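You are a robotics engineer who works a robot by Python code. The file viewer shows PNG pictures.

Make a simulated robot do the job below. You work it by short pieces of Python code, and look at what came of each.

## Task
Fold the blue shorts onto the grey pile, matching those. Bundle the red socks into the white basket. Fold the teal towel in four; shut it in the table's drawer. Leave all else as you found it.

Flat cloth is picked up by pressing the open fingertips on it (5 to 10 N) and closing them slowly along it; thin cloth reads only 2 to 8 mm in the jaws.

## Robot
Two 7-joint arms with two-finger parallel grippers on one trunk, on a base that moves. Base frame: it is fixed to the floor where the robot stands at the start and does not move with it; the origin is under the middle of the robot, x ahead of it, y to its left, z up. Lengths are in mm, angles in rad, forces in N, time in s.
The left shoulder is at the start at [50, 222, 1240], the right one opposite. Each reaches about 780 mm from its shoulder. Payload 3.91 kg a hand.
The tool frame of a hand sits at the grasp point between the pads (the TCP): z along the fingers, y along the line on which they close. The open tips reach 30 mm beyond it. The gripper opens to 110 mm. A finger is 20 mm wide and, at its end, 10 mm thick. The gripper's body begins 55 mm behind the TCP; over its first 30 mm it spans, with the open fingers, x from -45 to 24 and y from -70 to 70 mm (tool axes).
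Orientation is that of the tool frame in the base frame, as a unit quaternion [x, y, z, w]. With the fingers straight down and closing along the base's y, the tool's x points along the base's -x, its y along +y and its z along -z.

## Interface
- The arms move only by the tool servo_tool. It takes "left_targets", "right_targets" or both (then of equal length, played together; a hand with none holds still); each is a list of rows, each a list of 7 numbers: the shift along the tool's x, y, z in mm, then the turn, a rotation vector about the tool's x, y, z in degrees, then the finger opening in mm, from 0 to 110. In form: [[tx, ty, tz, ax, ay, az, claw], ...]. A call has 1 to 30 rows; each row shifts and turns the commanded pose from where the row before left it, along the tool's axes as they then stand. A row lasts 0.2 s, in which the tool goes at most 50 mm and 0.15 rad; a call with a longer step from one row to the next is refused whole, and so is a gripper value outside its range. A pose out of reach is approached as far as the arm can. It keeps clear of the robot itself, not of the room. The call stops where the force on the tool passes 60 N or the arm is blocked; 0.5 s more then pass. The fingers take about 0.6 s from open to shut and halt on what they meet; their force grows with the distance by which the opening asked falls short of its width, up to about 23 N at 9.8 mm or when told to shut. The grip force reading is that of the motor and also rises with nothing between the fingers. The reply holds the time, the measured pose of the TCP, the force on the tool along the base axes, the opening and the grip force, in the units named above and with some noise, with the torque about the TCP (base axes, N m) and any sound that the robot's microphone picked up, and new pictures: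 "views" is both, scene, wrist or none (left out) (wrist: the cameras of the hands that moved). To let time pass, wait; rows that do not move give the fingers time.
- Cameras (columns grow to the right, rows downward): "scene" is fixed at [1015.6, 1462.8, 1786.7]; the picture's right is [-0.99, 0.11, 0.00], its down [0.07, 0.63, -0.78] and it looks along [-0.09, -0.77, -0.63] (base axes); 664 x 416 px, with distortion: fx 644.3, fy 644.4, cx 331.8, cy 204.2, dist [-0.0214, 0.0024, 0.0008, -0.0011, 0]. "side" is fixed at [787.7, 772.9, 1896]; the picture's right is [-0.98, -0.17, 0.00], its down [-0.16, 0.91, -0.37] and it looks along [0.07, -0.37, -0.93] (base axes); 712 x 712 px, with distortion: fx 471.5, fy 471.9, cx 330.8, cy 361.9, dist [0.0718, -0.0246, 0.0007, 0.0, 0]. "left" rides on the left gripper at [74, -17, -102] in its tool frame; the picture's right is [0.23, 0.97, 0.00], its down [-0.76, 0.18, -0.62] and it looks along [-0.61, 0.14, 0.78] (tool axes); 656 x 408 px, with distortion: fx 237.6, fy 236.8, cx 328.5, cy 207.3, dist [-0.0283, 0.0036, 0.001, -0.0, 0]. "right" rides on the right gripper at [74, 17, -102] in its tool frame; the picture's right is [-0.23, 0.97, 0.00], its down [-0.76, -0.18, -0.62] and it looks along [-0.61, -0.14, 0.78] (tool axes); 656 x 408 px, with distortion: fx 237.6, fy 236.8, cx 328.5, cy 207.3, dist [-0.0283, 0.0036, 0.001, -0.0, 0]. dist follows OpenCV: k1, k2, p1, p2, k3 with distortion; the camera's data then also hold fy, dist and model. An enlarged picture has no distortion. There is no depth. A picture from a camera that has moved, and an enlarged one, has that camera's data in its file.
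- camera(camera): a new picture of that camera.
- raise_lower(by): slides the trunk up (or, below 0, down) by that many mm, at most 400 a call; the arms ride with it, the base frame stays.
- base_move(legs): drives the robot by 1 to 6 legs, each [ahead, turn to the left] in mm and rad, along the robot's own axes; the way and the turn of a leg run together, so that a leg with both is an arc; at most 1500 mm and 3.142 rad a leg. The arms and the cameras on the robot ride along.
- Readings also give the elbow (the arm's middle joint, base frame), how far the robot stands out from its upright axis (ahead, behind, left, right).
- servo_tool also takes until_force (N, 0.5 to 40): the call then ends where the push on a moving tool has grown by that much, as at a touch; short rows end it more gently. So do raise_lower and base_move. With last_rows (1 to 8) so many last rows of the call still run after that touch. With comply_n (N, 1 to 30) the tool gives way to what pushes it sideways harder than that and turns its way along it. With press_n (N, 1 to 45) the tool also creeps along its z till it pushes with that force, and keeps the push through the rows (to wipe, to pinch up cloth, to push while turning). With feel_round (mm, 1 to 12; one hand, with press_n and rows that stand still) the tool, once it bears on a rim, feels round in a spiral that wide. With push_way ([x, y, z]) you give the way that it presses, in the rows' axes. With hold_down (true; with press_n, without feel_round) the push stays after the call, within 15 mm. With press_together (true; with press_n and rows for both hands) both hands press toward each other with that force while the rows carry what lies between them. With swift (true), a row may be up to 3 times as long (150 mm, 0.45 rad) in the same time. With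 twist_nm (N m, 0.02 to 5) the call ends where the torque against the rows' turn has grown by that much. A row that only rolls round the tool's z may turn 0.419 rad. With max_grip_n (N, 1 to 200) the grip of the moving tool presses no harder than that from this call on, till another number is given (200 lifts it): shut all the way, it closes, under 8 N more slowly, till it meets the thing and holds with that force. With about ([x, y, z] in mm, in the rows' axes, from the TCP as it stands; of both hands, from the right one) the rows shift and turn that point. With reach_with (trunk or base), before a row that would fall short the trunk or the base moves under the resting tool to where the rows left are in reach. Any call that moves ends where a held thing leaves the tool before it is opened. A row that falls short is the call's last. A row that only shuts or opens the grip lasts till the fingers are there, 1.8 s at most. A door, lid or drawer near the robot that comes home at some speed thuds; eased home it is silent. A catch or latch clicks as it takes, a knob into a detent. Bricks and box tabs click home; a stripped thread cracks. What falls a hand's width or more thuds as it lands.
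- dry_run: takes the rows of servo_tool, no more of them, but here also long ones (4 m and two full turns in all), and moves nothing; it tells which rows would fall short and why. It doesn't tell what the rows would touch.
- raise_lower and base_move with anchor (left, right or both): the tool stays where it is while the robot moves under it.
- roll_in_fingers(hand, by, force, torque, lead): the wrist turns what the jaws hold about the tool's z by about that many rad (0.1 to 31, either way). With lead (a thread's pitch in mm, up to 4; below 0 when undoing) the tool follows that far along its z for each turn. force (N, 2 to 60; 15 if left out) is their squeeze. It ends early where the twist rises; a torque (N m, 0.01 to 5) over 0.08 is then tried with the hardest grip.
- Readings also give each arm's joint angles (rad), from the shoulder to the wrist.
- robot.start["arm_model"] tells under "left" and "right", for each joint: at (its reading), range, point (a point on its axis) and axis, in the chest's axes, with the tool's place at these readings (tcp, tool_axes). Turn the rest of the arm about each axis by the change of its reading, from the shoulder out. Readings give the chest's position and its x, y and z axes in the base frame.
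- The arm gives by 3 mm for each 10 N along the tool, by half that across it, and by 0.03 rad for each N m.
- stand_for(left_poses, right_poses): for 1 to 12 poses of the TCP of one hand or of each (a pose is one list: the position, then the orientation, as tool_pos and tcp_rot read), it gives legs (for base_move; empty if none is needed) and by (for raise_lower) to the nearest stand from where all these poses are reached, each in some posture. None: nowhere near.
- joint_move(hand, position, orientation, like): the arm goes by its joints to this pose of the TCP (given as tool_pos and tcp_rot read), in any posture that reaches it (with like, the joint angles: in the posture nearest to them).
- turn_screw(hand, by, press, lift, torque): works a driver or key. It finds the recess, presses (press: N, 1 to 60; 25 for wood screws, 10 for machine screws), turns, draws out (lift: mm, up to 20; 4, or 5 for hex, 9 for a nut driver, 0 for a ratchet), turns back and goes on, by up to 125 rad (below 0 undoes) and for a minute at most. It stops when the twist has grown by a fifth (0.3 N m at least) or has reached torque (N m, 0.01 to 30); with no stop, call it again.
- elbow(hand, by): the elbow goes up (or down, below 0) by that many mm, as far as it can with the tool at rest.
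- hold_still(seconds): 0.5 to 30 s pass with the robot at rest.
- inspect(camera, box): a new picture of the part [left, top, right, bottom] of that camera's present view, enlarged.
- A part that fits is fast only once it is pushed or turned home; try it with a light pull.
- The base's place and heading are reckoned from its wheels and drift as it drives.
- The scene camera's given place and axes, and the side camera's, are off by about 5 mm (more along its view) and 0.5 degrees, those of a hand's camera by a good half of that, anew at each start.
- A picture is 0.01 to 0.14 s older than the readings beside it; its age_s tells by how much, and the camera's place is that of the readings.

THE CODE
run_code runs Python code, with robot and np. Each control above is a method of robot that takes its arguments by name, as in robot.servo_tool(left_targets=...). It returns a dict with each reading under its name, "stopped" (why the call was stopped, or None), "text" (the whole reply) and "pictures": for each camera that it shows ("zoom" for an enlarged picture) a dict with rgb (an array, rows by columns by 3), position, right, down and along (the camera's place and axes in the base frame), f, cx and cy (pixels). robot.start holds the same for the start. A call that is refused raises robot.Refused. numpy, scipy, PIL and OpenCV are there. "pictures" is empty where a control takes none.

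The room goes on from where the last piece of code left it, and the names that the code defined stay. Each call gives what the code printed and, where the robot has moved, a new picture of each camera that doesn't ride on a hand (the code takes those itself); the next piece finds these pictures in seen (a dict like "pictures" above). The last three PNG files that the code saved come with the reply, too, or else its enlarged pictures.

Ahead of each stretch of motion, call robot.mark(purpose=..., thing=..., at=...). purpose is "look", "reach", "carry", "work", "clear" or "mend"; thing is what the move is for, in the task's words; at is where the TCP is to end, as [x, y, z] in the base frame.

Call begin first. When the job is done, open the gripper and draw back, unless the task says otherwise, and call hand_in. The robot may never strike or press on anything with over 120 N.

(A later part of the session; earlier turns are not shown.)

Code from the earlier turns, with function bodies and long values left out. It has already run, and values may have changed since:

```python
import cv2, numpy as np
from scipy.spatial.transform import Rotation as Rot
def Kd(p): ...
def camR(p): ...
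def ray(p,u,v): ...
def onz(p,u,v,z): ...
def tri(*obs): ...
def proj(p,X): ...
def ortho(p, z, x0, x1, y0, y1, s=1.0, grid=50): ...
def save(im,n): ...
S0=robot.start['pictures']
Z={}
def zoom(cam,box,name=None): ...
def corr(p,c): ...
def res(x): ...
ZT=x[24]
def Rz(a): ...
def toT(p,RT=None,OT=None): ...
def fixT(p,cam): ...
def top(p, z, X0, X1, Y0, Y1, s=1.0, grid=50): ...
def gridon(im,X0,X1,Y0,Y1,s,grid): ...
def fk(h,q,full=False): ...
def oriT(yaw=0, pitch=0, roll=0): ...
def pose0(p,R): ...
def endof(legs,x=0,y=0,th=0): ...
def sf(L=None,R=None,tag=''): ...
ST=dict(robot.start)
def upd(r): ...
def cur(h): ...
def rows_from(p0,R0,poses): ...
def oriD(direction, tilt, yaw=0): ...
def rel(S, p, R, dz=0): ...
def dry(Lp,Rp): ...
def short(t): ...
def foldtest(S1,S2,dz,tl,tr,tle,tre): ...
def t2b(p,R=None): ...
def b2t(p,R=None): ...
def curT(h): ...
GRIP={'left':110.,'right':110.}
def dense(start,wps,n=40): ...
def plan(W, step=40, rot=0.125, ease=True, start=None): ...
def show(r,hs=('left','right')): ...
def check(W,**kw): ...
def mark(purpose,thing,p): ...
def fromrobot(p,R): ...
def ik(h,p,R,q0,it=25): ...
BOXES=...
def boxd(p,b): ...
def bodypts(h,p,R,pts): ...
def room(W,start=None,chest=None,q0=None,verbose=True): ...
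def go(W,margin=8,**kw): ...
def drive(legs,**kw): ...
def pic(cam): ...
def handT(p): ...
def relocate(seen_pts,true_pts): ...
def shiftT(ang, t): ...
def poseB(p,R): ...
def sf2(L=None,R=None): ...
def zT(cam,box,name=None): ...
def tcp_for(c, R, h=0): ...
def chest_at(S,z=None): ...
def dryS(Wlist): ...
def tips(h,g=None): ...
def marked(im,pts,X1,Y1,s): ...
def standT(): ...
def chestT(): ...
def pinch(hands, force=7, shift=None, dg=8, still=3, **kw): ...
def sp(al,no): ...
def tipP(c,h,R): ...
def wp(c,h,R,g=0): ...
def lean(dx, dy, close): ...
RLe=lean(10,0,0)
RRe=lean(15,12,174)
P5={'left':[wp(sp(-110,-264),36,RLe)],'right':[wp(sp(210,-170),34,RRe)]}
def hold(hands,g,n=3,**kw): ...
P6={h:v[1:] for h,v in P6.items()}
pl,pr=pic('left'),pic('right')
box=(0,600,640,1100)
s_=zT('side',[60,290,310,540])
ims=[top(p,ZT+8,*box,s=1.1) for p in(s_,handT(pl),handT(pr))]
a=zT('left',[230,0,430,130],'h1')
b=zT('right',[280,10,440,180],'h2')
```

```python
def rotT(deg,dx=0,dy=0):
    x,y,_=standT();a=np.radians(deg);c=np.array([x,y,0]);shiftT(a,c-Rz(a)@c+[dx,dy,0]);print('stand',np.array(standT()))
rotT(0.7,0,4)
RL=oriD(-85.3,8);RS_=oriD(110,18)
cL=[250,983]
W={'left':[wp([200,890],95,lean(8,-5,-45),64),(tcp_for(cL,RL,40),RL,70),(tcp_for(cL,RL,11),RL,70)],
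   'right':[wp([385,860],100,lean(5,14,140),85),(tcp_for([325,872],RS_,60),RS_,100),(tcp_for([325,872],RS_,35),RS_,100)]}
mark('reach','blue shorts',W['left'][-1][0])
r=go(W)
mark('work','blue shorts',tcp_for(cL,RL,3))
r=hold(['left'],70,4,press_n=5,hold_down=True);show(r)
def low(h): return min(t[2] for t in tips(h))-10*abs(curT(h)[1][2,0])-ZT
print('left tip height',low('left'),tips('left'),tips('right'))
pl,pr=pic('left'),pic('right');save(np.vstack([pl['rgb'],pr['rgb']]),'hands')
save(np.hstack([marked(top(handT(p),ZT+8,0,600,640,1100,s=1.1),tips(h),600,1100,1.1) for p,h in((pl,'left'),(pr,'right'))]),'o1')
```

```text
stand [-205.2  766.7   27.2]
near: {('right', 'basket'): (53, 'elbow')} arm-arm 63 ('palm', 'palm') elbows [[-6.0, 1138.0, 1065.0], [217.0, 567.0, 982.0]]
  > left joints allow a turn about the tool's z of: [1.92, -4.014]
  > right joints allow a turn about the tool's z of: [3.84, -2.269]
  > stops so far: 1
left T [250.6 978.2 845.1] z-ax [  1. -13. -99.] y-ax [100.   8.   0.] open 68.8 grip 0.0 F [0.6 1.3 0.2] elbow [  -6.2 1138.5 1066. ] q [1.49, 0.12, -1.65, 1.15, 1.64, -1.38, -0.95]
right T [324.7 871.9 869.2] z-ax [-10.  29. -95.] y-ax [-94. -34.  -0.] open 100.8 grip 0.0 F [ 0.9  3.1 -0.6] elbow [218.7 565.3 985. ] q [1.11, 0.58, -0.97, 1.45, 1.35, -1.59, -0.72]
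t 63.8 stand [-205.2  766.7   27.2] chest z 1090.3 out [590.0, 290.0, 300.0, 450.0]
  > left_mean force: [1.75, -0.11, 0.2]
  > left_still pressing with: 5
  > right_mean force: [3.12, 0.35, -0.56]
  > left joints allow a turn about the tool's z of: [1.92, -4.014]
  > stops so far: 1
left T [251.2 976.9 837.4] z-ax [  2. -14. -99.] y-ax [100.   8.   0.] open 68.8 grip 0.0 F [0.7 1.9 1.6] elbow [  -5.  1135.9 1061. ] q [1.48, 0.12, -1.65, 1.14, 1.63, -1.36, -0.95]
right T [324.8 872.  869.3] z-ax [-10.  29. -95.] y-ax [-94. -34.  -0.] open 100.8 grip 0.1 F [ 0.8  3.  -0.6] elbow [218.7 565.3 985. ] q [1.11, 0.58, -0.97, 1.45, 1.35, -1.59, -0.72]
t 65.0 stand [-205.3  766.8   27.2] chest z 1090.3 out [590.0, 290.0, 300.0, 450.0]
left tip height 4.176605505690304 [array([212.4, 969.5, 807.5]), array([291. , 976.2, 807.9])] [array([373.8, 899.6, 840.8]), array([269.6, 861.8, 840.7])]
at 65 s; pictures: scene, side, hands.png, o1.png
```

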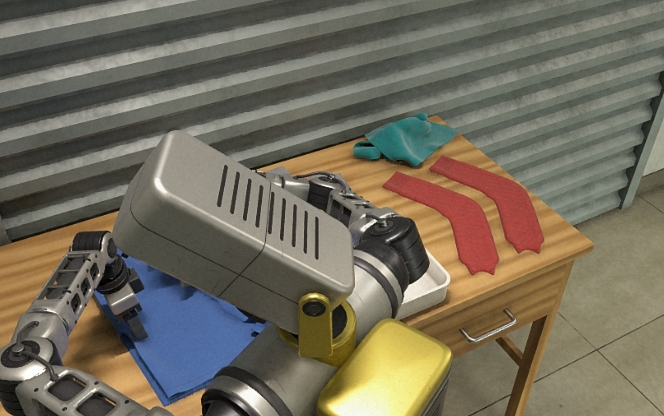

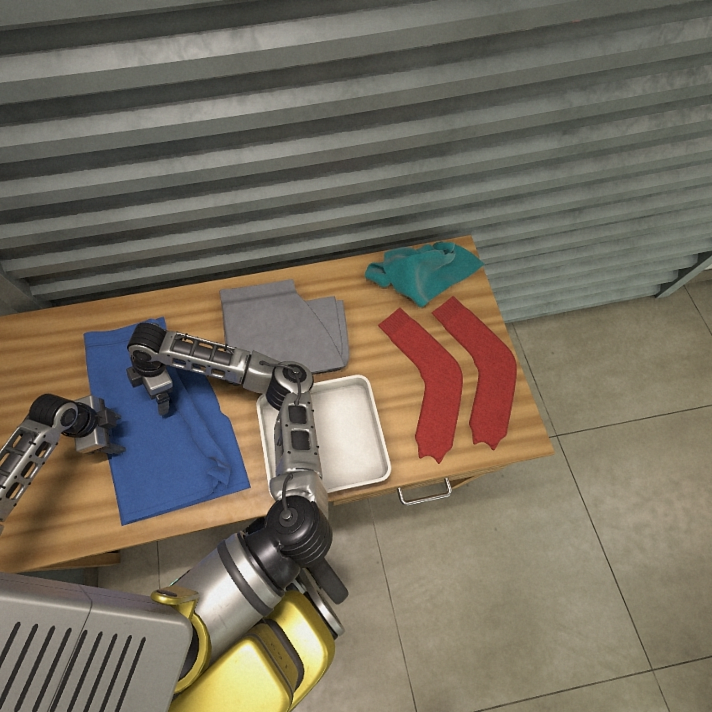

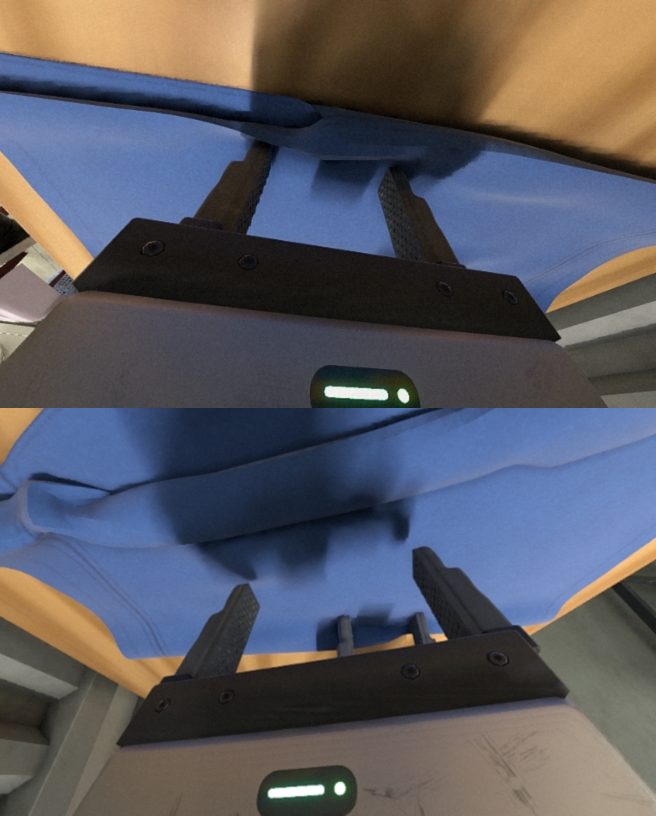

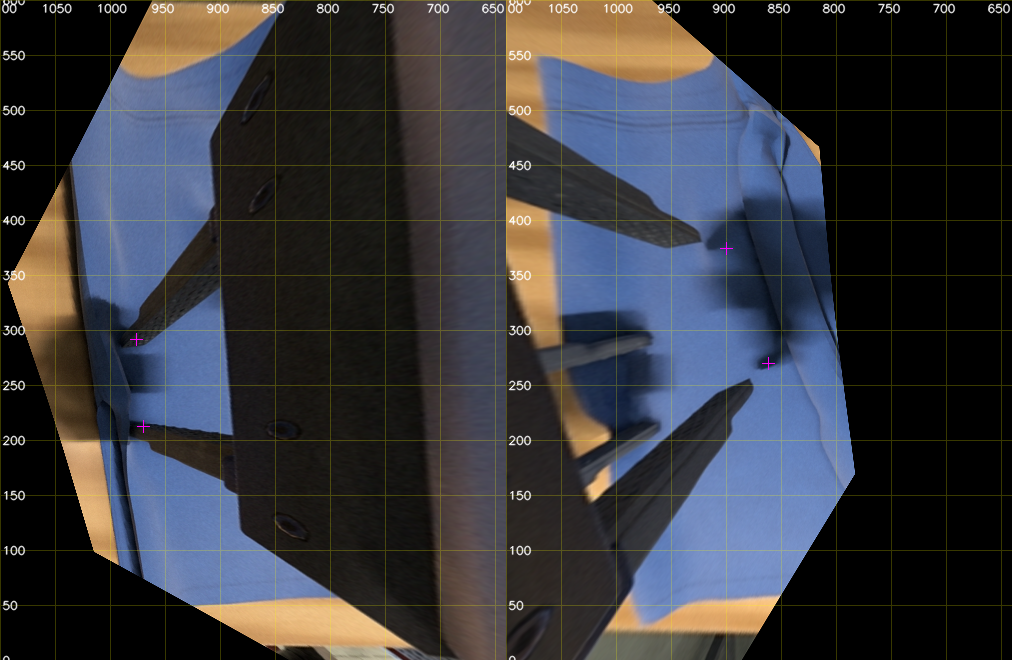

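```python
dv=np.array([np.cos(np.radians(-70)),np.sin(np.radians(-70))]);c0=np.array([325,872.])
W={'right':[(tcp_for(c0+dv*4,RS_,5.0),RS_,100),(tcp_for(c0+dv*20,RS_,4.8),RS_,100),(tcp_for(c0+dv*118,RS_,4.8),RS_,100),(tcp_for(c0+dv*130,RS_,35),RS_,100)]}
mark('mend','blue shorts',W['right'][-1][0])
r=go(W,step=13);print(low('left'),ST['left_wrist_force'])
pr=pic('right');save(pr['rgb'],'hands');save(zT('side',[70,300,300,530])['rgb'],'o1')
```

```text
near: {('right', 'basket'): (45, 'elbow')} arm-arm 75 ('hand', 'palm') elbows [[-5.0, 1136.0, 1061.0], [202.0, 482.0, 997.0]]
  > left_still pressing with: 5
  > right joints allow a turn about the tool's z of: [4.014, -1.92]
  > stops so far: 1
right T [369.7 749.6 868.5] z-ax [-11.  29. -95.] y-ax [-94. -35.   0.] open 100.8 grip 0.2 F [-1.4  2.1 -1.1] elbow [202.3 481.9 998. ] q [1.04, 0.87, -0.9, 1.46, 1.47, -1.6, -0.98]
t 68.4 stand [-205.5  766.6   27.2] chest z 1089.9 out [570.0, 290.0, 300.0, 510.0]
2.8766055056903497 [2.2, 0.9, 4.7]
at 68 s; pictures: scene, side, hands.png, o1.png
```

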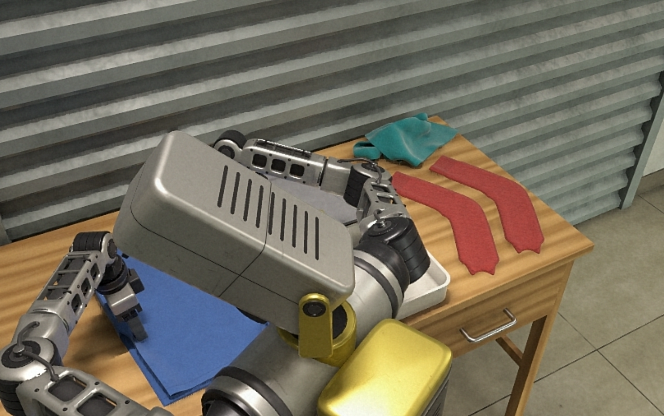

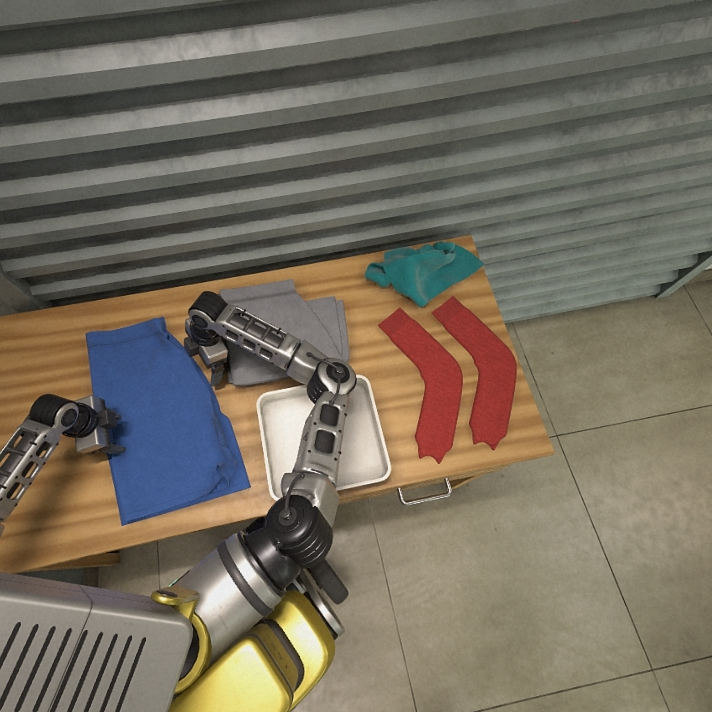

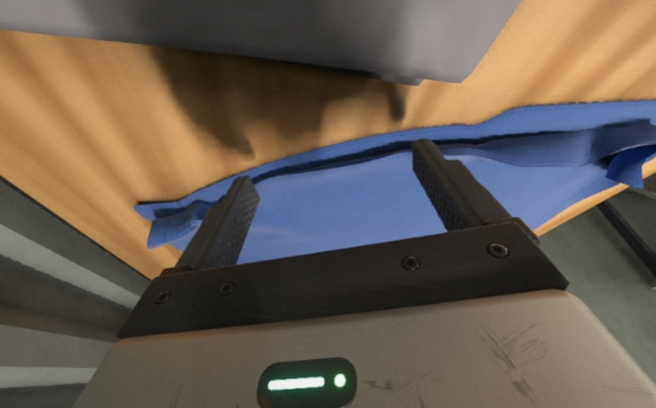

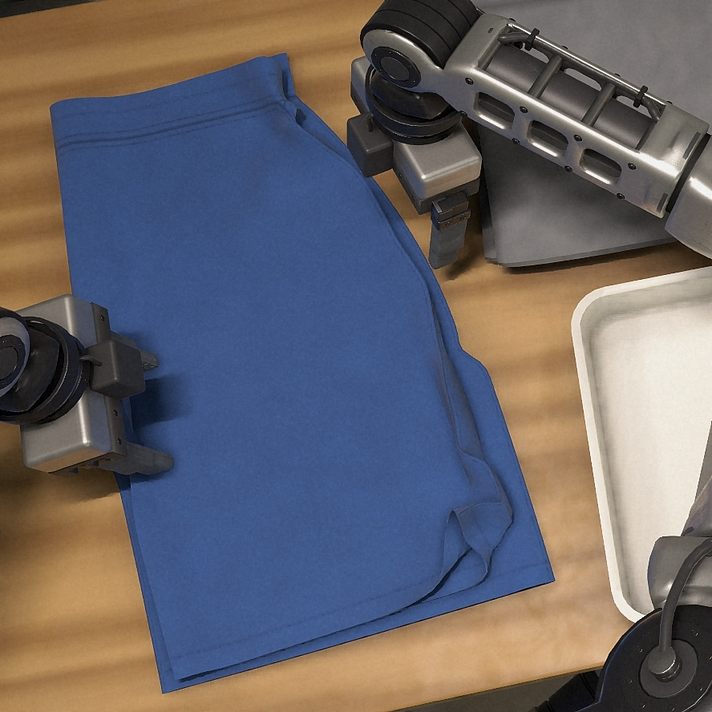

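```python
R3=oriD(112,14);c3=np.array([415,868.]);d3=np.array([np.cos(np.radians(-66)),np.sin(np.radians(-66))])
R2=oriD(82,9);c2=np.array([140,822.]);d2=np.array([np.cos(np.radians(-100)),np.sin(np.radians(-100))])
W={'right':[(tcp_for(c3+d3*40,R3,48),R3,100),(tcp_for(c3,R3,25),R3,100),(tcp_for(c3+d3*5,R3,5),R3,100)]}
mark('mend','blue shorts',tcp_for(c3+d3*85,R3,5))
r=go(W,step=30,quiet=True)
r=go({'right':[(tcp_for(c3+d3*80,R3,4.8),R3,100),(tcp_for(c3+d3*88,R3,30),R3,100)]},step=14,quiet=True)
mark('mend','blue shorts',tcp_for(c2+d2*125,R2,5))
r=go({'right':[(tcp_for([290,812],oriD(98,11),60),oriD(98,11),92),(tcp_for(c2,R2,28),R2,84),(tcp_for(c2+d2*5,R2,5),R2,84)]},step=38,quiet=True)
r=go({'right':[(tcp_for(c2+d2*120,R2,4.8),R2,84),(tcp_for(c2+d2*124,R2,40),R2,84)]},step=14)
pr=pic('right');save(pr['rgb'],'hands');save(zT('side',[70,300,300,530])['rgb'],'o1')
```

```text
near: {} arm-arm 95 ('hand', 'hand') elbows [[-5.0, 1136.0, 1060.0], [225.0, 624.0, 1007.0]]
near: {} arm-arm 128 ('hand', 'hand') elbows [[-5.0, 1136.0, 1060.0], [230.0, 584.0, 1020.0]]
near: {('right', 'basket'): (23, 'elbow')} arm-arm 85 ('palm', 'hand') elbows [[-5.0, 1136.0, 1061.0], [195.0, 520.0, 952.0]]
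near: {('right', 'basket'): (24, 'cam')} arm-arm 144 ('hand', 'palm') elbows [[-5.0, 1135.0, 1061.0], [154.0, 400.0, 1010.0]]
DRY: right hand would fall short: row 8, 9, 10, 11 (row 8: joint 4 at its end (1 is at the shoulder); short by 8.0 mm and 0.0 rad; the last pose is in reach with the trunk moved by 100.0 mm)
Traceback (most recent call last):
  File "code42", line 9, in <module>
    r=go({'right':[(tcp_for(c2+d2*120,R2,4.8),R2,84),(tcp_for(c2+d2*124,R2,40),R2,84)]},step=14)
  File "code15", line 48, in go
    return _go(W,**kw)
  File "code14", line 48, in go
    if not force: raise RuntimeError('not in reach')
                  ^^^^^^^^^^^^^^^^^^^^^^^^^^^^^^^^^^
RuntimeError: not in reach
at 76 s; pictures: scene, side
```

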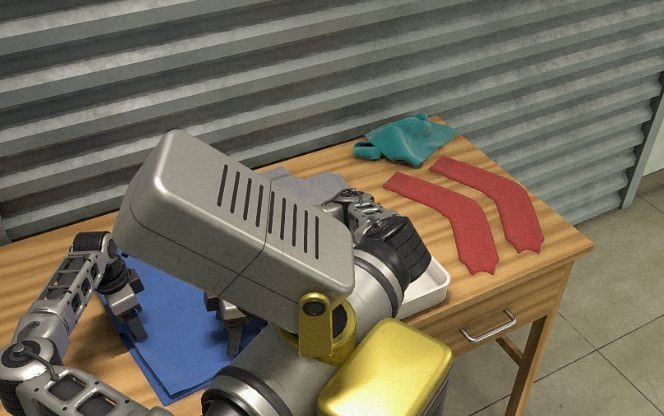

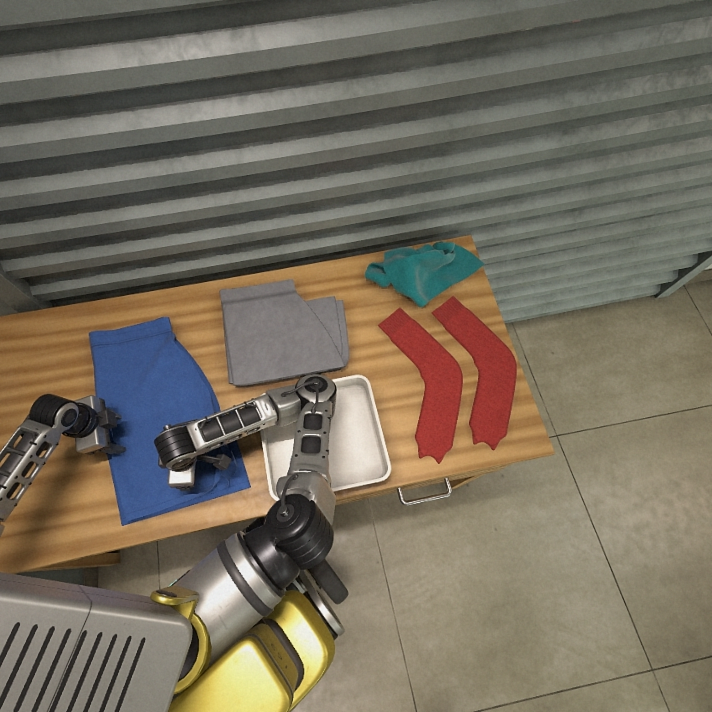

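```python
R2b=oriD(82,-3)
mark('mend','blue shorts',tcp_for(c2+d2*122,R2b,5))
r=go({'right':[(tcp_for(c2+d2*60,oriD(82,5),4.8),oriD(82,5),84),(tcp_for(c2+d2*120,R2b,4.8),R2b,84),(tcp_for(c2+d2*122+[10,0],R2b,40),R2b,84)]},step=14)
pr=pic('right');save(pr['rgb'],'hands');s_=zT('side',[70,300,300,530]);save(s_['rgb'],'o1');save(top(s_,ZT+5,0,600,640,1100,s=1.3),'o2')
```

```text
near: {('right', 'basket'): (30, 'elbow')} arm-arm 129 ('hand', 'palm') elbows [[-5.0, 1135.0, 1061.0], [175.0, 431.0, 1000.0]]
  > left_still pressing with: 5
  > right joints allow a turn about the tool's z of: [2.618, -3.316]
  > stops so far: 1
right T [128.  700.  871.9] z-ax [  -1.   -6. -100.] y-ax [-99.  14.   0.] open 84.9 grip 0.0 F [-0.6  3.3 -2. ] elbow [ 178.5  431.  1010. ] q [0.98, 1.06, -1.08, 2.49, 1.4, -1.82, 0.39]
t 78.6 stand [-205.5  766.6   27.2] chest z 1090.9 out [570.0, 290.0, 300.0, 540.0]
at 79 s; pictures: scene, side, hands.png, o1.png, o2.png
```

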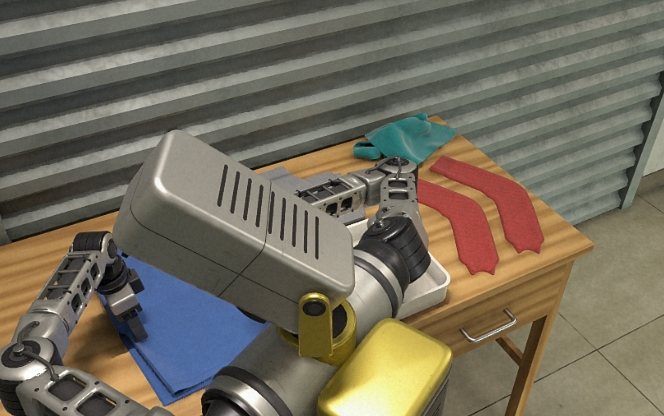

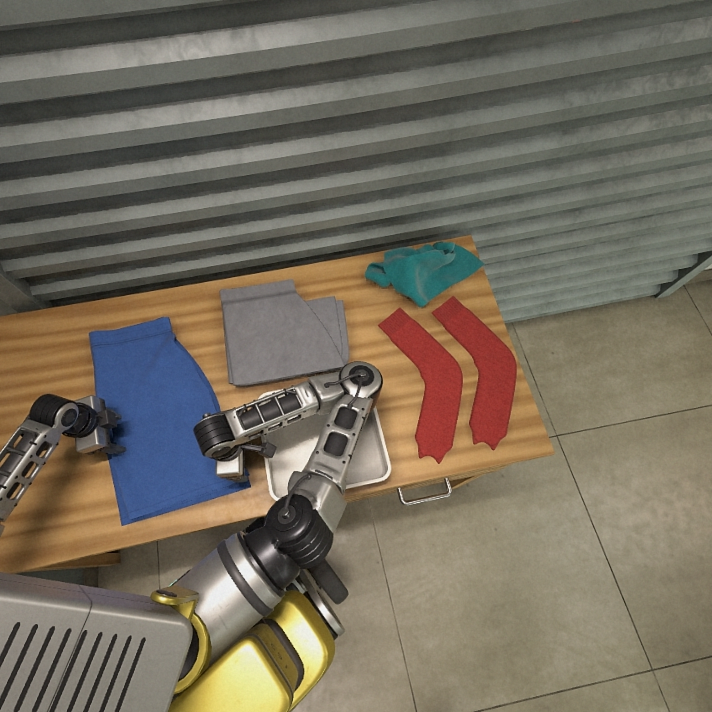

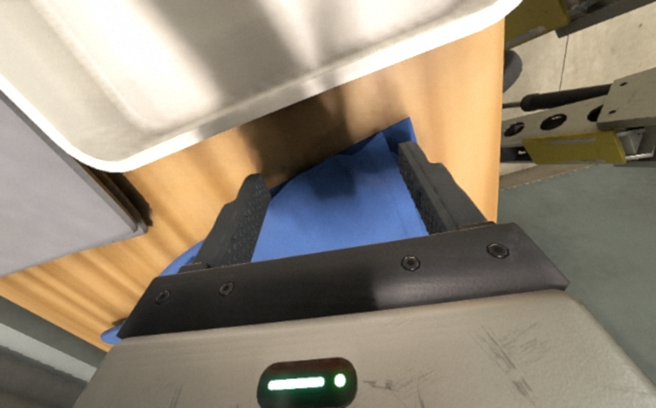

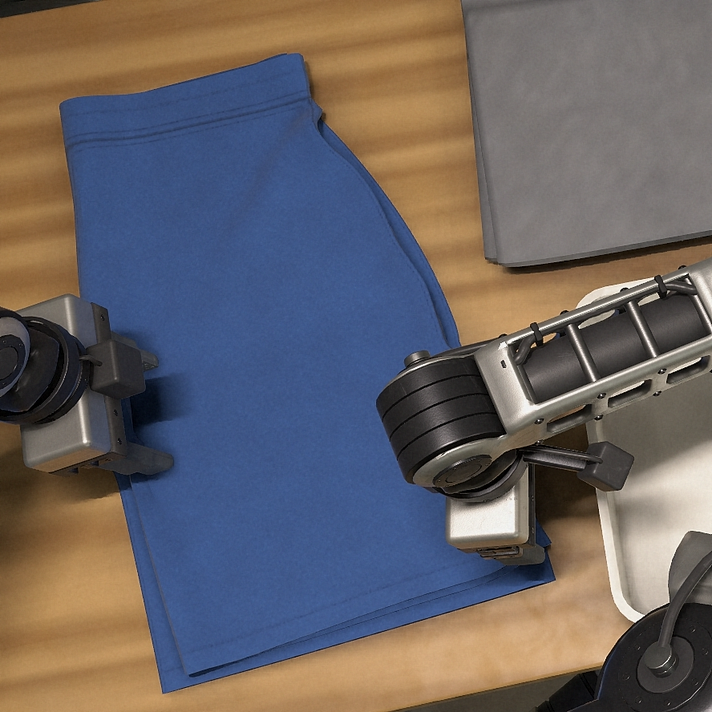

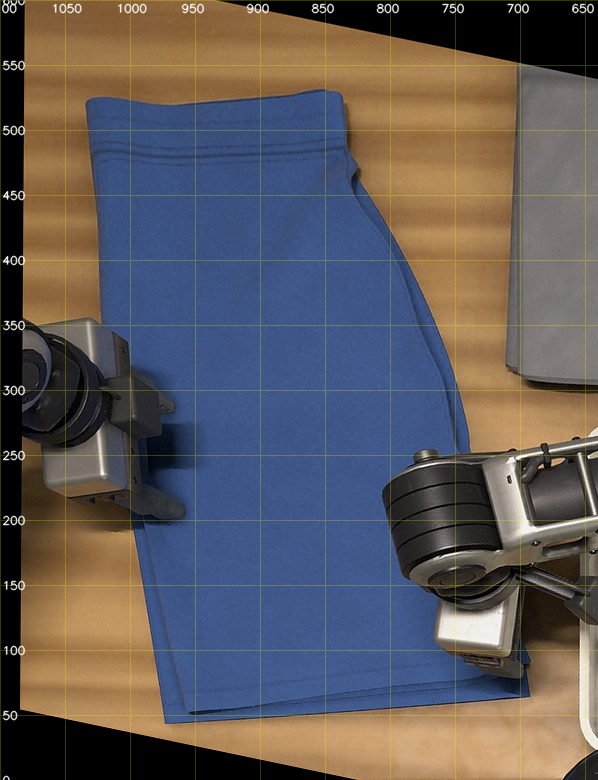

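```python
gs,gl,gr=fixT(Z['grey_sd'],'side'),fixT(Z['grey_scL'],'scene'),fixT(Z['grey_scR'],'scene')
for n,a,b in(('waist L',(gs,48,131),(gl,167,101)),('waist R',(gs,393,82),(gl,440,24)),('front L',(gs,108,580),(gl,325,348)),('front R',(gs,640,494),(gr,538,335)),('hem top',(gs,592,162),(gr,338,67)),('hem low',(gs,630,180),(gr,392,78)),('frontL low',(gs,89,573),(gl,301,361))):
    x,e=tri(a,b);print(n,x-[0,0,ZT],e)
bs=fixT(r'' or Z['sd_R'],'side')
p0=fixT(S0['side'],'side');p1=fixT(S0['scene'],'scene')
for z in (50,65,80):
    a=top(p0,ZT+z,-30,320,340,690,s=1.4);b=top(p1,ZT+z,-30,320,340,690,s=1.4)
    im=(a//2+b//2) if z==50 else np.hstack([im,a//2+b//2])
save(im,'o1')
```

```text
waist L [573.7 698.3  19.9] [0.2, 0.2]
waist R [564.9 508.   22.5] [0.8, 0.8]
front L [305.  698.5  27.1] [0.2, 0.2]
front R [296.2 426.9  26.9] [0.0, 0.0]
hem top [494.3 410.   19.8] [0.2, 0.2]
hem low [480.8 391.4  16.5] [0.0, 0.0]
frontL low [316.6 709.7  11.9] [0.1, 0.1]
at 79 s; pictures: o1.png
```

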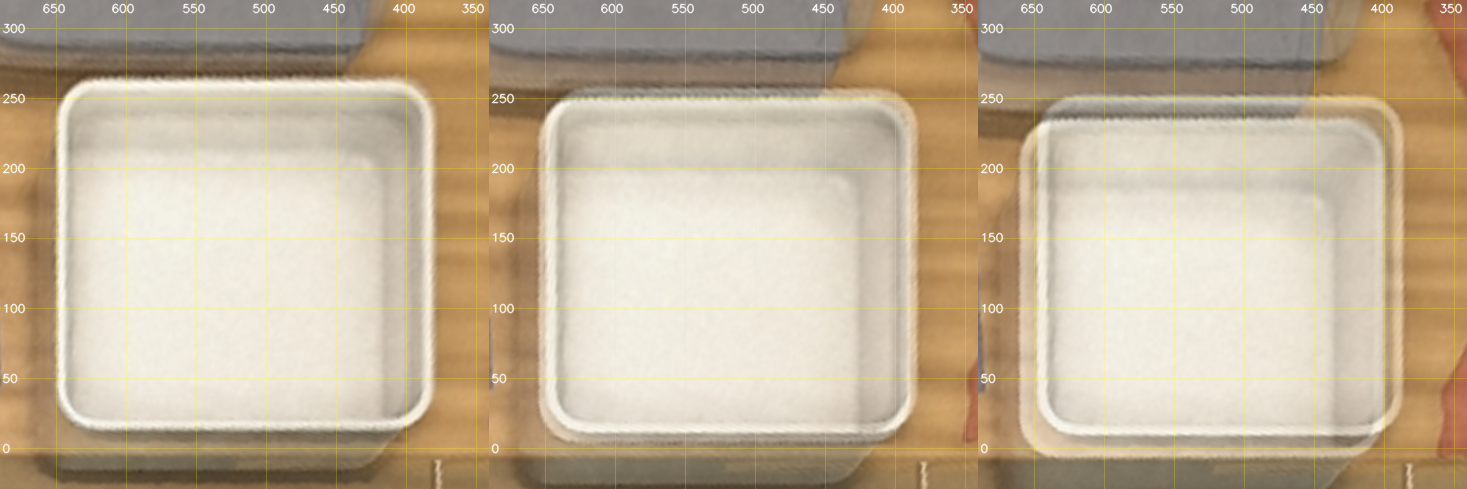

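```python
BOXES['basket']=([12,381,ZT],[265,649,ZT+54]);BOXES['pile']=([296,390,ZT],[575,710,ZT+27])
RRg=oriD(94,3);cR=[265,771]
mark('reach','blue shorts',tcp_for(cR,RRg,4))
r=go({'right':[(tcp_for([215,755],oriD(90,1),42),oriD(90,1),74),(tcp_for(cR,RRg,22),RRg,70),(tcp_for(cR,RRg,7),RRg,70)]},step=35)
mark('work','blue shorts',tcp_for(cR,RRg,3))
r=pinch(['left','right'],force=8,dg=7)
pl,pr=pic('left'),pic('right');save(np.vstack([pl['rgb'],pr['rgb']]),'hands');s_=zT('side',[70,300,300,530]);save(s_['rgb'],'o1')
```

```text
near: {} arm-arm 113 ('palm', 'palm') elbows [[-5.0, 1136.0, 1061.0], [201.0, 484.0, 993.0]]
  > left_still pressing with: 5
  > right joints allow a turn about the tool's z of: [3.316, -2.793]
  > stops so far: 1
right T [265.2 772.5 839.4] z-ax [  -0.    6. -100.] y-ax [-100.   -7.   -0.] open 69.8 grip 0.1 F [1.3 3.9 0.2] elbow [200.4 482.6 992. ] q [1.03, 0.87, -1.09, 1.91, 1.27, -1.66, -0.23]
t 80.4 stand [-205.5  766.7   27.2] chest z 1090.9 out [570.0, 290.0, 300.0, 510.0]
  > left_mean force: [2.48, -0.02, 7.45]
  > right_mean force: [0.77, 0.57, 6.94]
  > left joints allow a turn about the tool's z of: [1.92, -4.014]
  > right joints allow a turn about the tool's z of: [3.316, -2.793]
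  > stops so far: 1
left T [251.3 975.6 836.5] z-ax [  2. -14. -99.] y-ax [100.   8.   1.] open 9.9 grip 21.6 F [-0.1  2.3  8.2] elbow [  -5.4 1134.9 1060. ] q [1.47, 0.12, -1.65, 1.14, 1.63, -1.36, -0.95]
right T [265.9 774.  835.2] z-ax [   1.    6. -100.] y-ax [-100.   -7.   -1.] open 11.2 grip 22.6 F [0.1 1.1 8.1] elbow [199.8 483.9 990. ] q [1.02, 0.86, -1.1, 1.9, 1.25, -1.66, -0.24]
t 84.1 stand [-206.4  766.6   27.2] chest z 1091.0 out [570.0, 290.0, 300.0, 510.0]
left tip low z over table 3.4
right tip low z over table 2.6
at 84 s; pictures: scene, side, hands.png, o1.png
```

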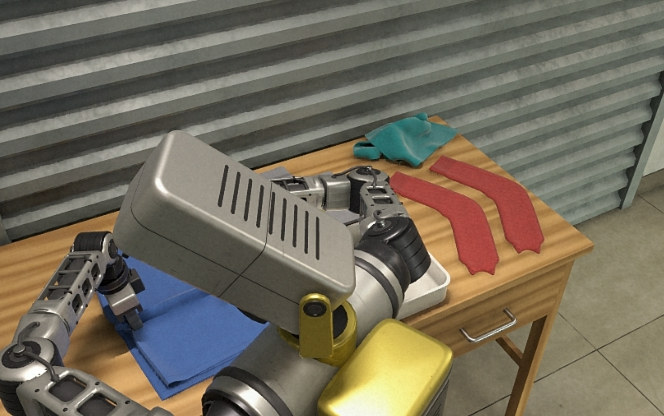

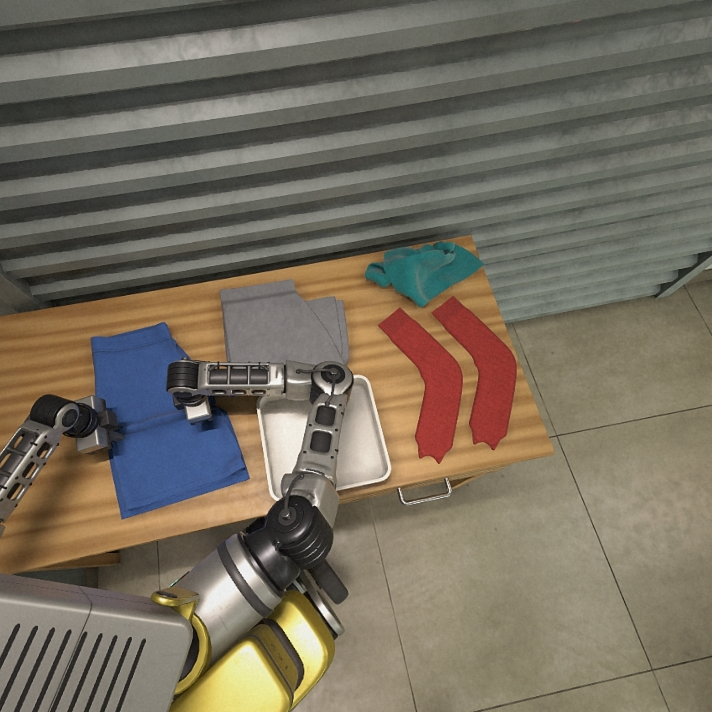

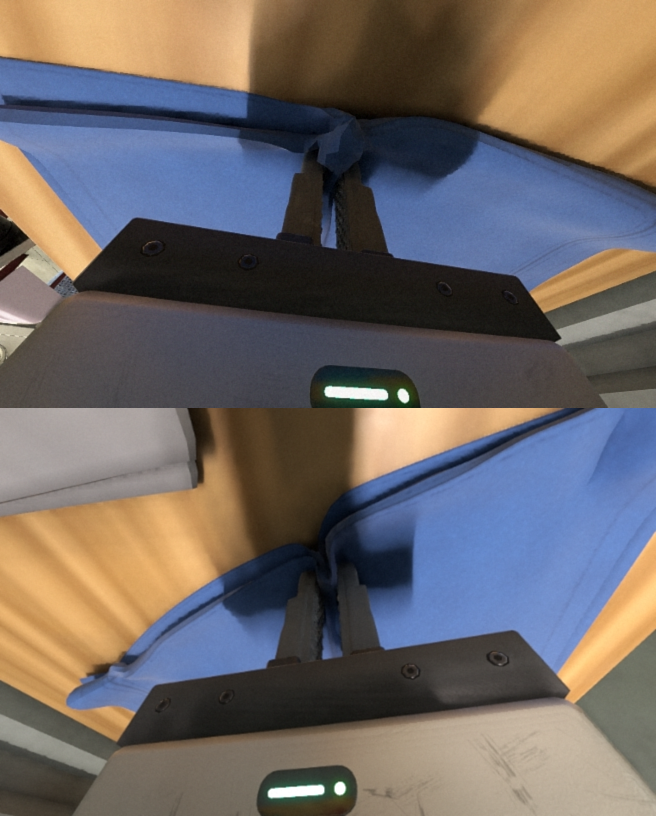

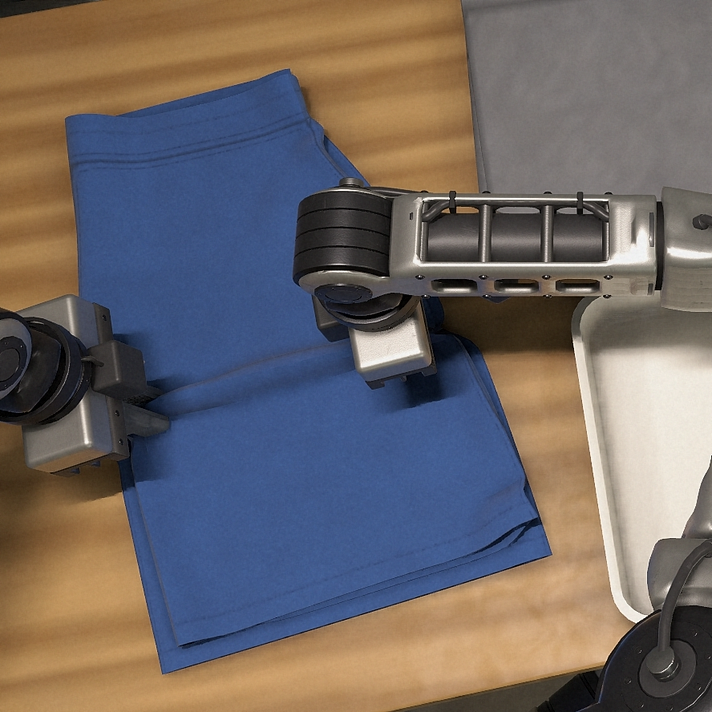

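```python
def oh(h,yaw,tilt): return Rz(np.radians(yaw))@Rot.from_euler('y',-tilt,degrees=True).as_matrix()@oriD(-90 if h=='left' else 90,0)
tL,tR=np.mean(tips('left'),0),np.mean(tips('right'),0);print(tL,tR,np.linalg.norm(tL-tR))
SP=np.linalg.norm((tL-tR)[:2])
def pair(c,h,yaw,tilt,g=0):
    n=np.array([-np.sin(np.radians(yaw)),np.cos(np.radians(yaw))])*SP/2;c=np.array(c,float)
    return {'left':wp(c+n,h,oh('left',yaw,tilt),g),'right':wp(c-n,h,oh('right',yaw,tilt),g)}
def seqW(L): return {h:[w[h] for w in L] for h in L[0]}
cm=((tL+tR)/2)[:2]
LIFT=[pair(cm,70,4.5,3),pair(cm+[4,0],190,6,22),pair(cm+[45,20],285,14,48),pair(cm+[95,50],325,22,58)]
S2=standT();S3=endof([[45,np.radians(-37)]],S2[0],S2[1],np.radians(S2[2]));S3=(S3[0],S3[1],np.degrees(S3[2]));print(S3)
HP=27;Yc=561
LAY=[pair([585,Yc],HP+290,-2,66),pair([555,Yc],HP+240,-1.5,62),pair([495,Yc],HP+172,-1.5,52),pair([415,Yc],HP+92,-1.5,38),pair([357,Yc],HP+40,-1.5,28),pair([328,Yc],HP+16,-1.5,24)]
seq=[(S2,{h:w[h][:2] for h in w}) for w in LIFT]+[(S3,{h:w[h][:2] for h in w}) for w in LAY]
print(dryS(seq)[0]);d,aa,q1=room(seqW(LIFT))
Q=Rz(np.radians(S3[2]-S2[2]));st={h:(Q@(LIFT[-1][h][0]-[S2[0],S2[1],0])+[S3[0],S3[1],0],Q@LIFT[-1][h][1]) for h in('left','right')};print([v[0] for v in st.values()])
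room(seqW(LAY),start=st,chest=chest_at(S3),q0=q1)
```

```text
[251.9 971.5 806.8] [266.1 775.8 805.3] 196.2271914356071
(np.float64(-162.71597625151963), np.float64(773.2056830971894), np.float64(-9.84976049821705))
every row is in reach
near: {} arm-arm 86 ('palm', 'palm') elbows [[-52.0, 1155.0, 1218.0], [224.0, 505.0, 1114.0]]
[array([ 380.2,  662.8, 1142.8]), array([ 329.5,  473.2, 1142.8])]
near: {('left', 'back wall'): (45, 'tip'), ('left', 'basket'): (30, 'hand'), ('left', 'pile'): (4, 'tip'), ('right', 'back wall'): (51, 'tip'), ('right', 'basket'): (30, 'hand'), ('right', 'pile'): (4, 'tip')} arm-arm 85 ('palm', 'palm') elbows [[221.0, 946.0, 1088.0], [2.0, 297.0, 1029.0]]
at 84 s; pictures: scene, side
```

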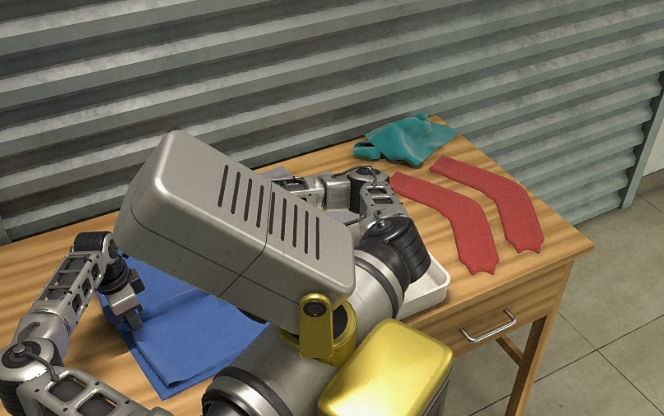

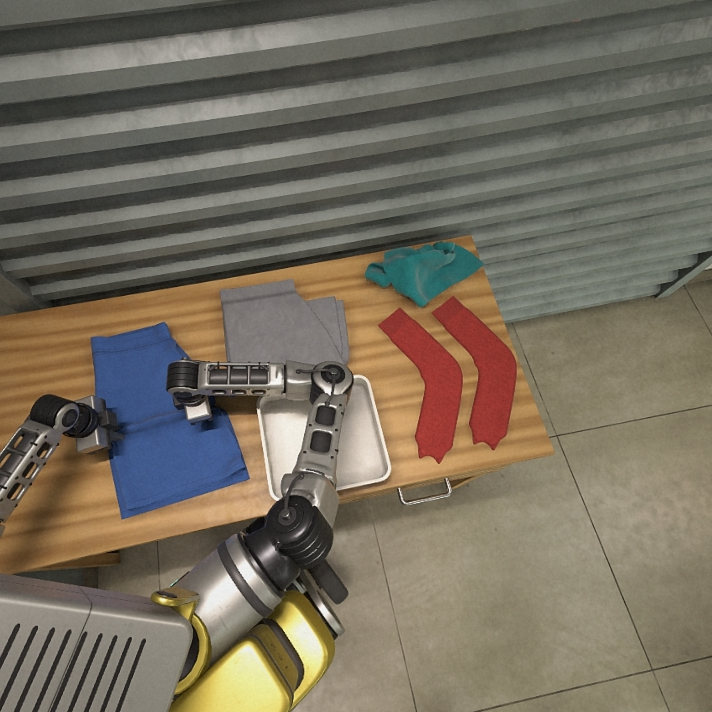

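```python
mark('carry','blue shorts',LIFT[-1]['left'][0])
r=go(seqW(LIFT[:1]),step=22)
pl,pr=pic('left'),pic('right');save(np.vstack([pl['rgb'],pr['rgb']]),'hands');s_=zT('side',[70,300,300,530]);save(s_['rgb'],'o1')
```

```text
near: {} arm-arm 86 ('palm', 'palm') elbows [[-1.0, 1129.0, 1105.0], [213.0, 500.0, 1015.0]]
  > left joints allow a turn about the tool's z of: [2.094, -3.84]
  > right joints allow a turn about the tool's z of: [3.142, -2.793]
  > stops so far: 1
left T [250.4 972.2 896.9] z-ax [   4.    0. -100.] y-ax [100.   8.   4.] open 7.8 grip 16.6 F [-0.2  0.8 -3.5] elbow [  -0.1 1128.8 1099. ] q [1.6, 0.09, -1.64, 1.21, 1.6, -1.49, -0.84]
right T [265.2 775.2 897.7] z-ax [   4.    0. -100.] y-ax [-100.   -7.   -4.] open 8.1 grip 22.7 F [-0.3  3.9 -2.4] elbow [ 214.4  497.7 1018. ] q [1.18, 0.83, -1.09, 1.93, 1.34, -1.82, -0.17]
t 85.7 stand [-205.2  766.7   27.2] chest z 1090.8 out [560.0, 290.0, 290.0, 500.0]
at 86 s; pictures: scene, side, hands.png, o1.png
```

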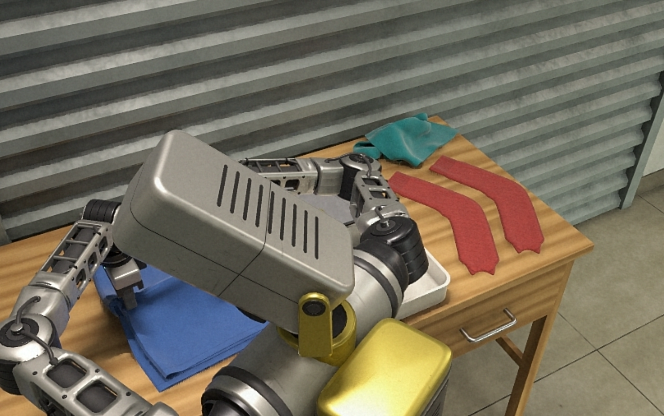

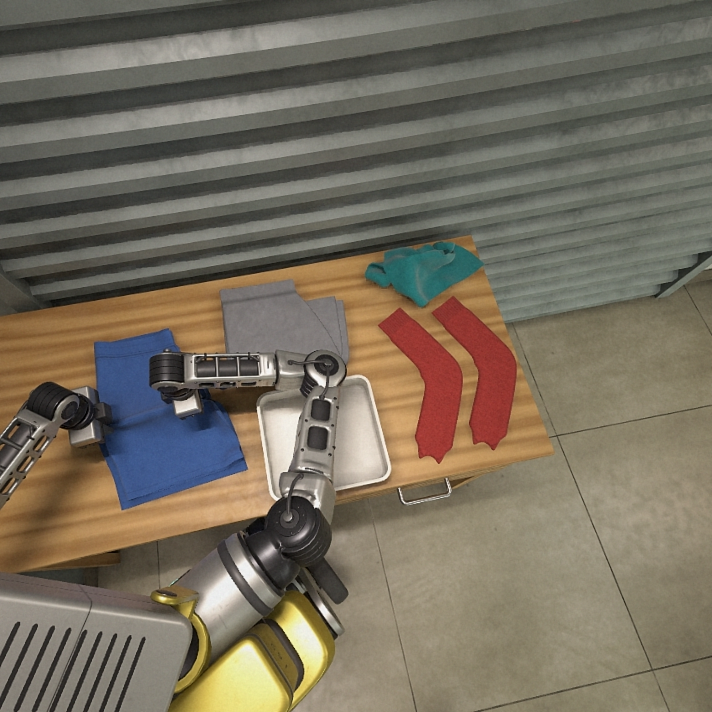

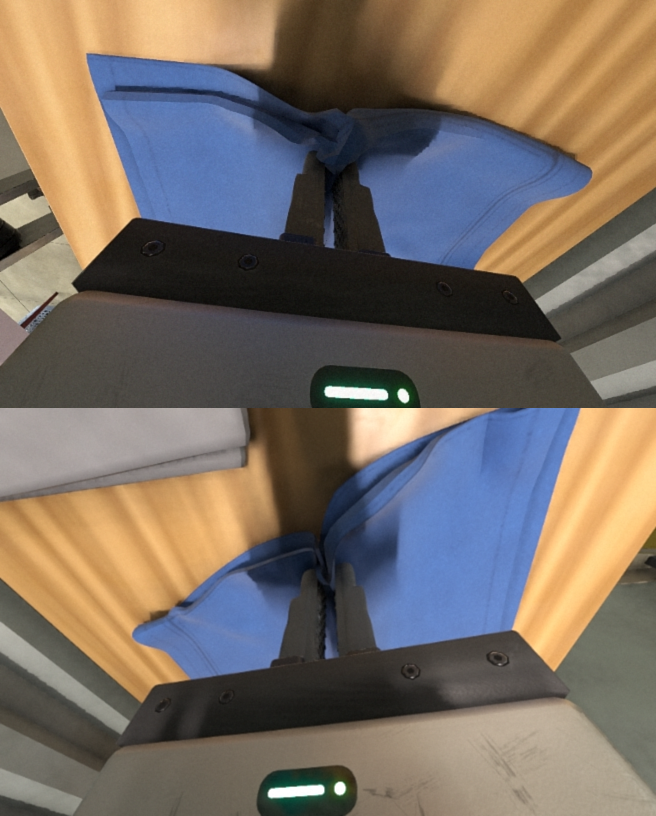

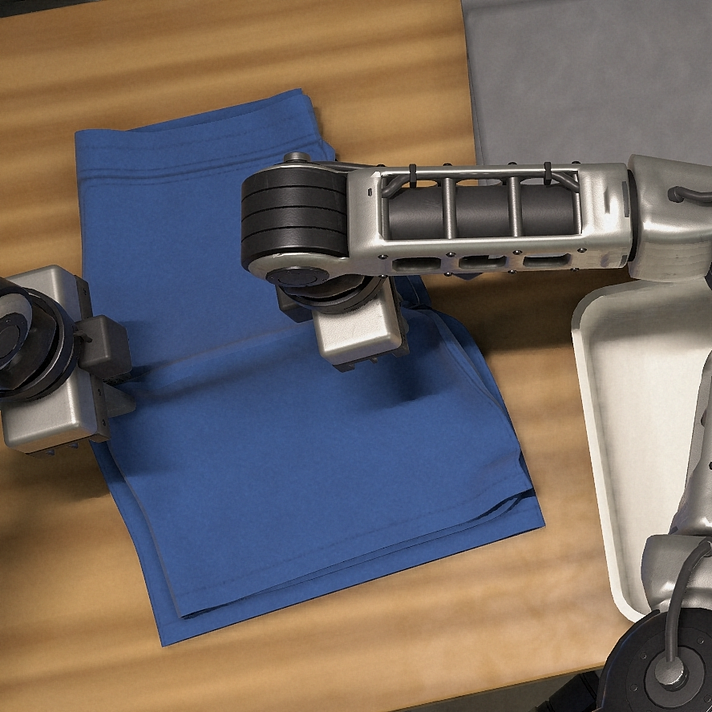

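```python
mark('carry','blue shorts',LIFT[-1]['left'][0])
r=go(seqW(LIFT[1:]),step=28,rot=0.11)
pl,pr=pic('left'),pic('right');save(np.vstack([pl['rgb'],pr['rgb']]),'hands');s_=zT('side',[0,220,300,520]);save(s_['rgb'],'o1');save(zT('scene',[0,100,330,400])['rgb'],'o2')
```

```text
near: {} arm-arm 86 ('palm', 'palm') elbows [[-49.0, 1157.0, 1214.0], [225.0, 505.0, 1115.0]]
  > left joints allow a turn about the tool's z of: [2.967, -4.189]
  > right joints allow a turn about the tool's z of: [4.887, -2.618]
  > stops so far: 1
left T [ 293.6 1005.  1142.9] z-ax [ 79.  32. -52.] y-ax [48. 20. 85.] open 6.8 grip 14.4 F [ 2.5 -1.  -5.5] elbow [ -49.7 1156.4 1215. ] q [2.01, 0.25, -1.6, 1.61, 1.01, -1.36, -0.21]
right T [ 365.9  824.7 1142.6] z-ax [ 79.  32. -53.] y-ax [-48. -20. -85.] open 7.4 grip 21.0 F [-0.4  4.3 -1.2] elbow [ 216.8  492.6 1143. ] q [1.8, 0.87, -1.32, 1.96, 0.94, -1.49, -0.45]
t 89.0 stand [-205.2  766.8   27.2] chest z 1091.1 out [590.0, 290.0, 330.0, 500.0]
at 90 s; pictures: scene, side, hands.png, o1.png, o2.png
```

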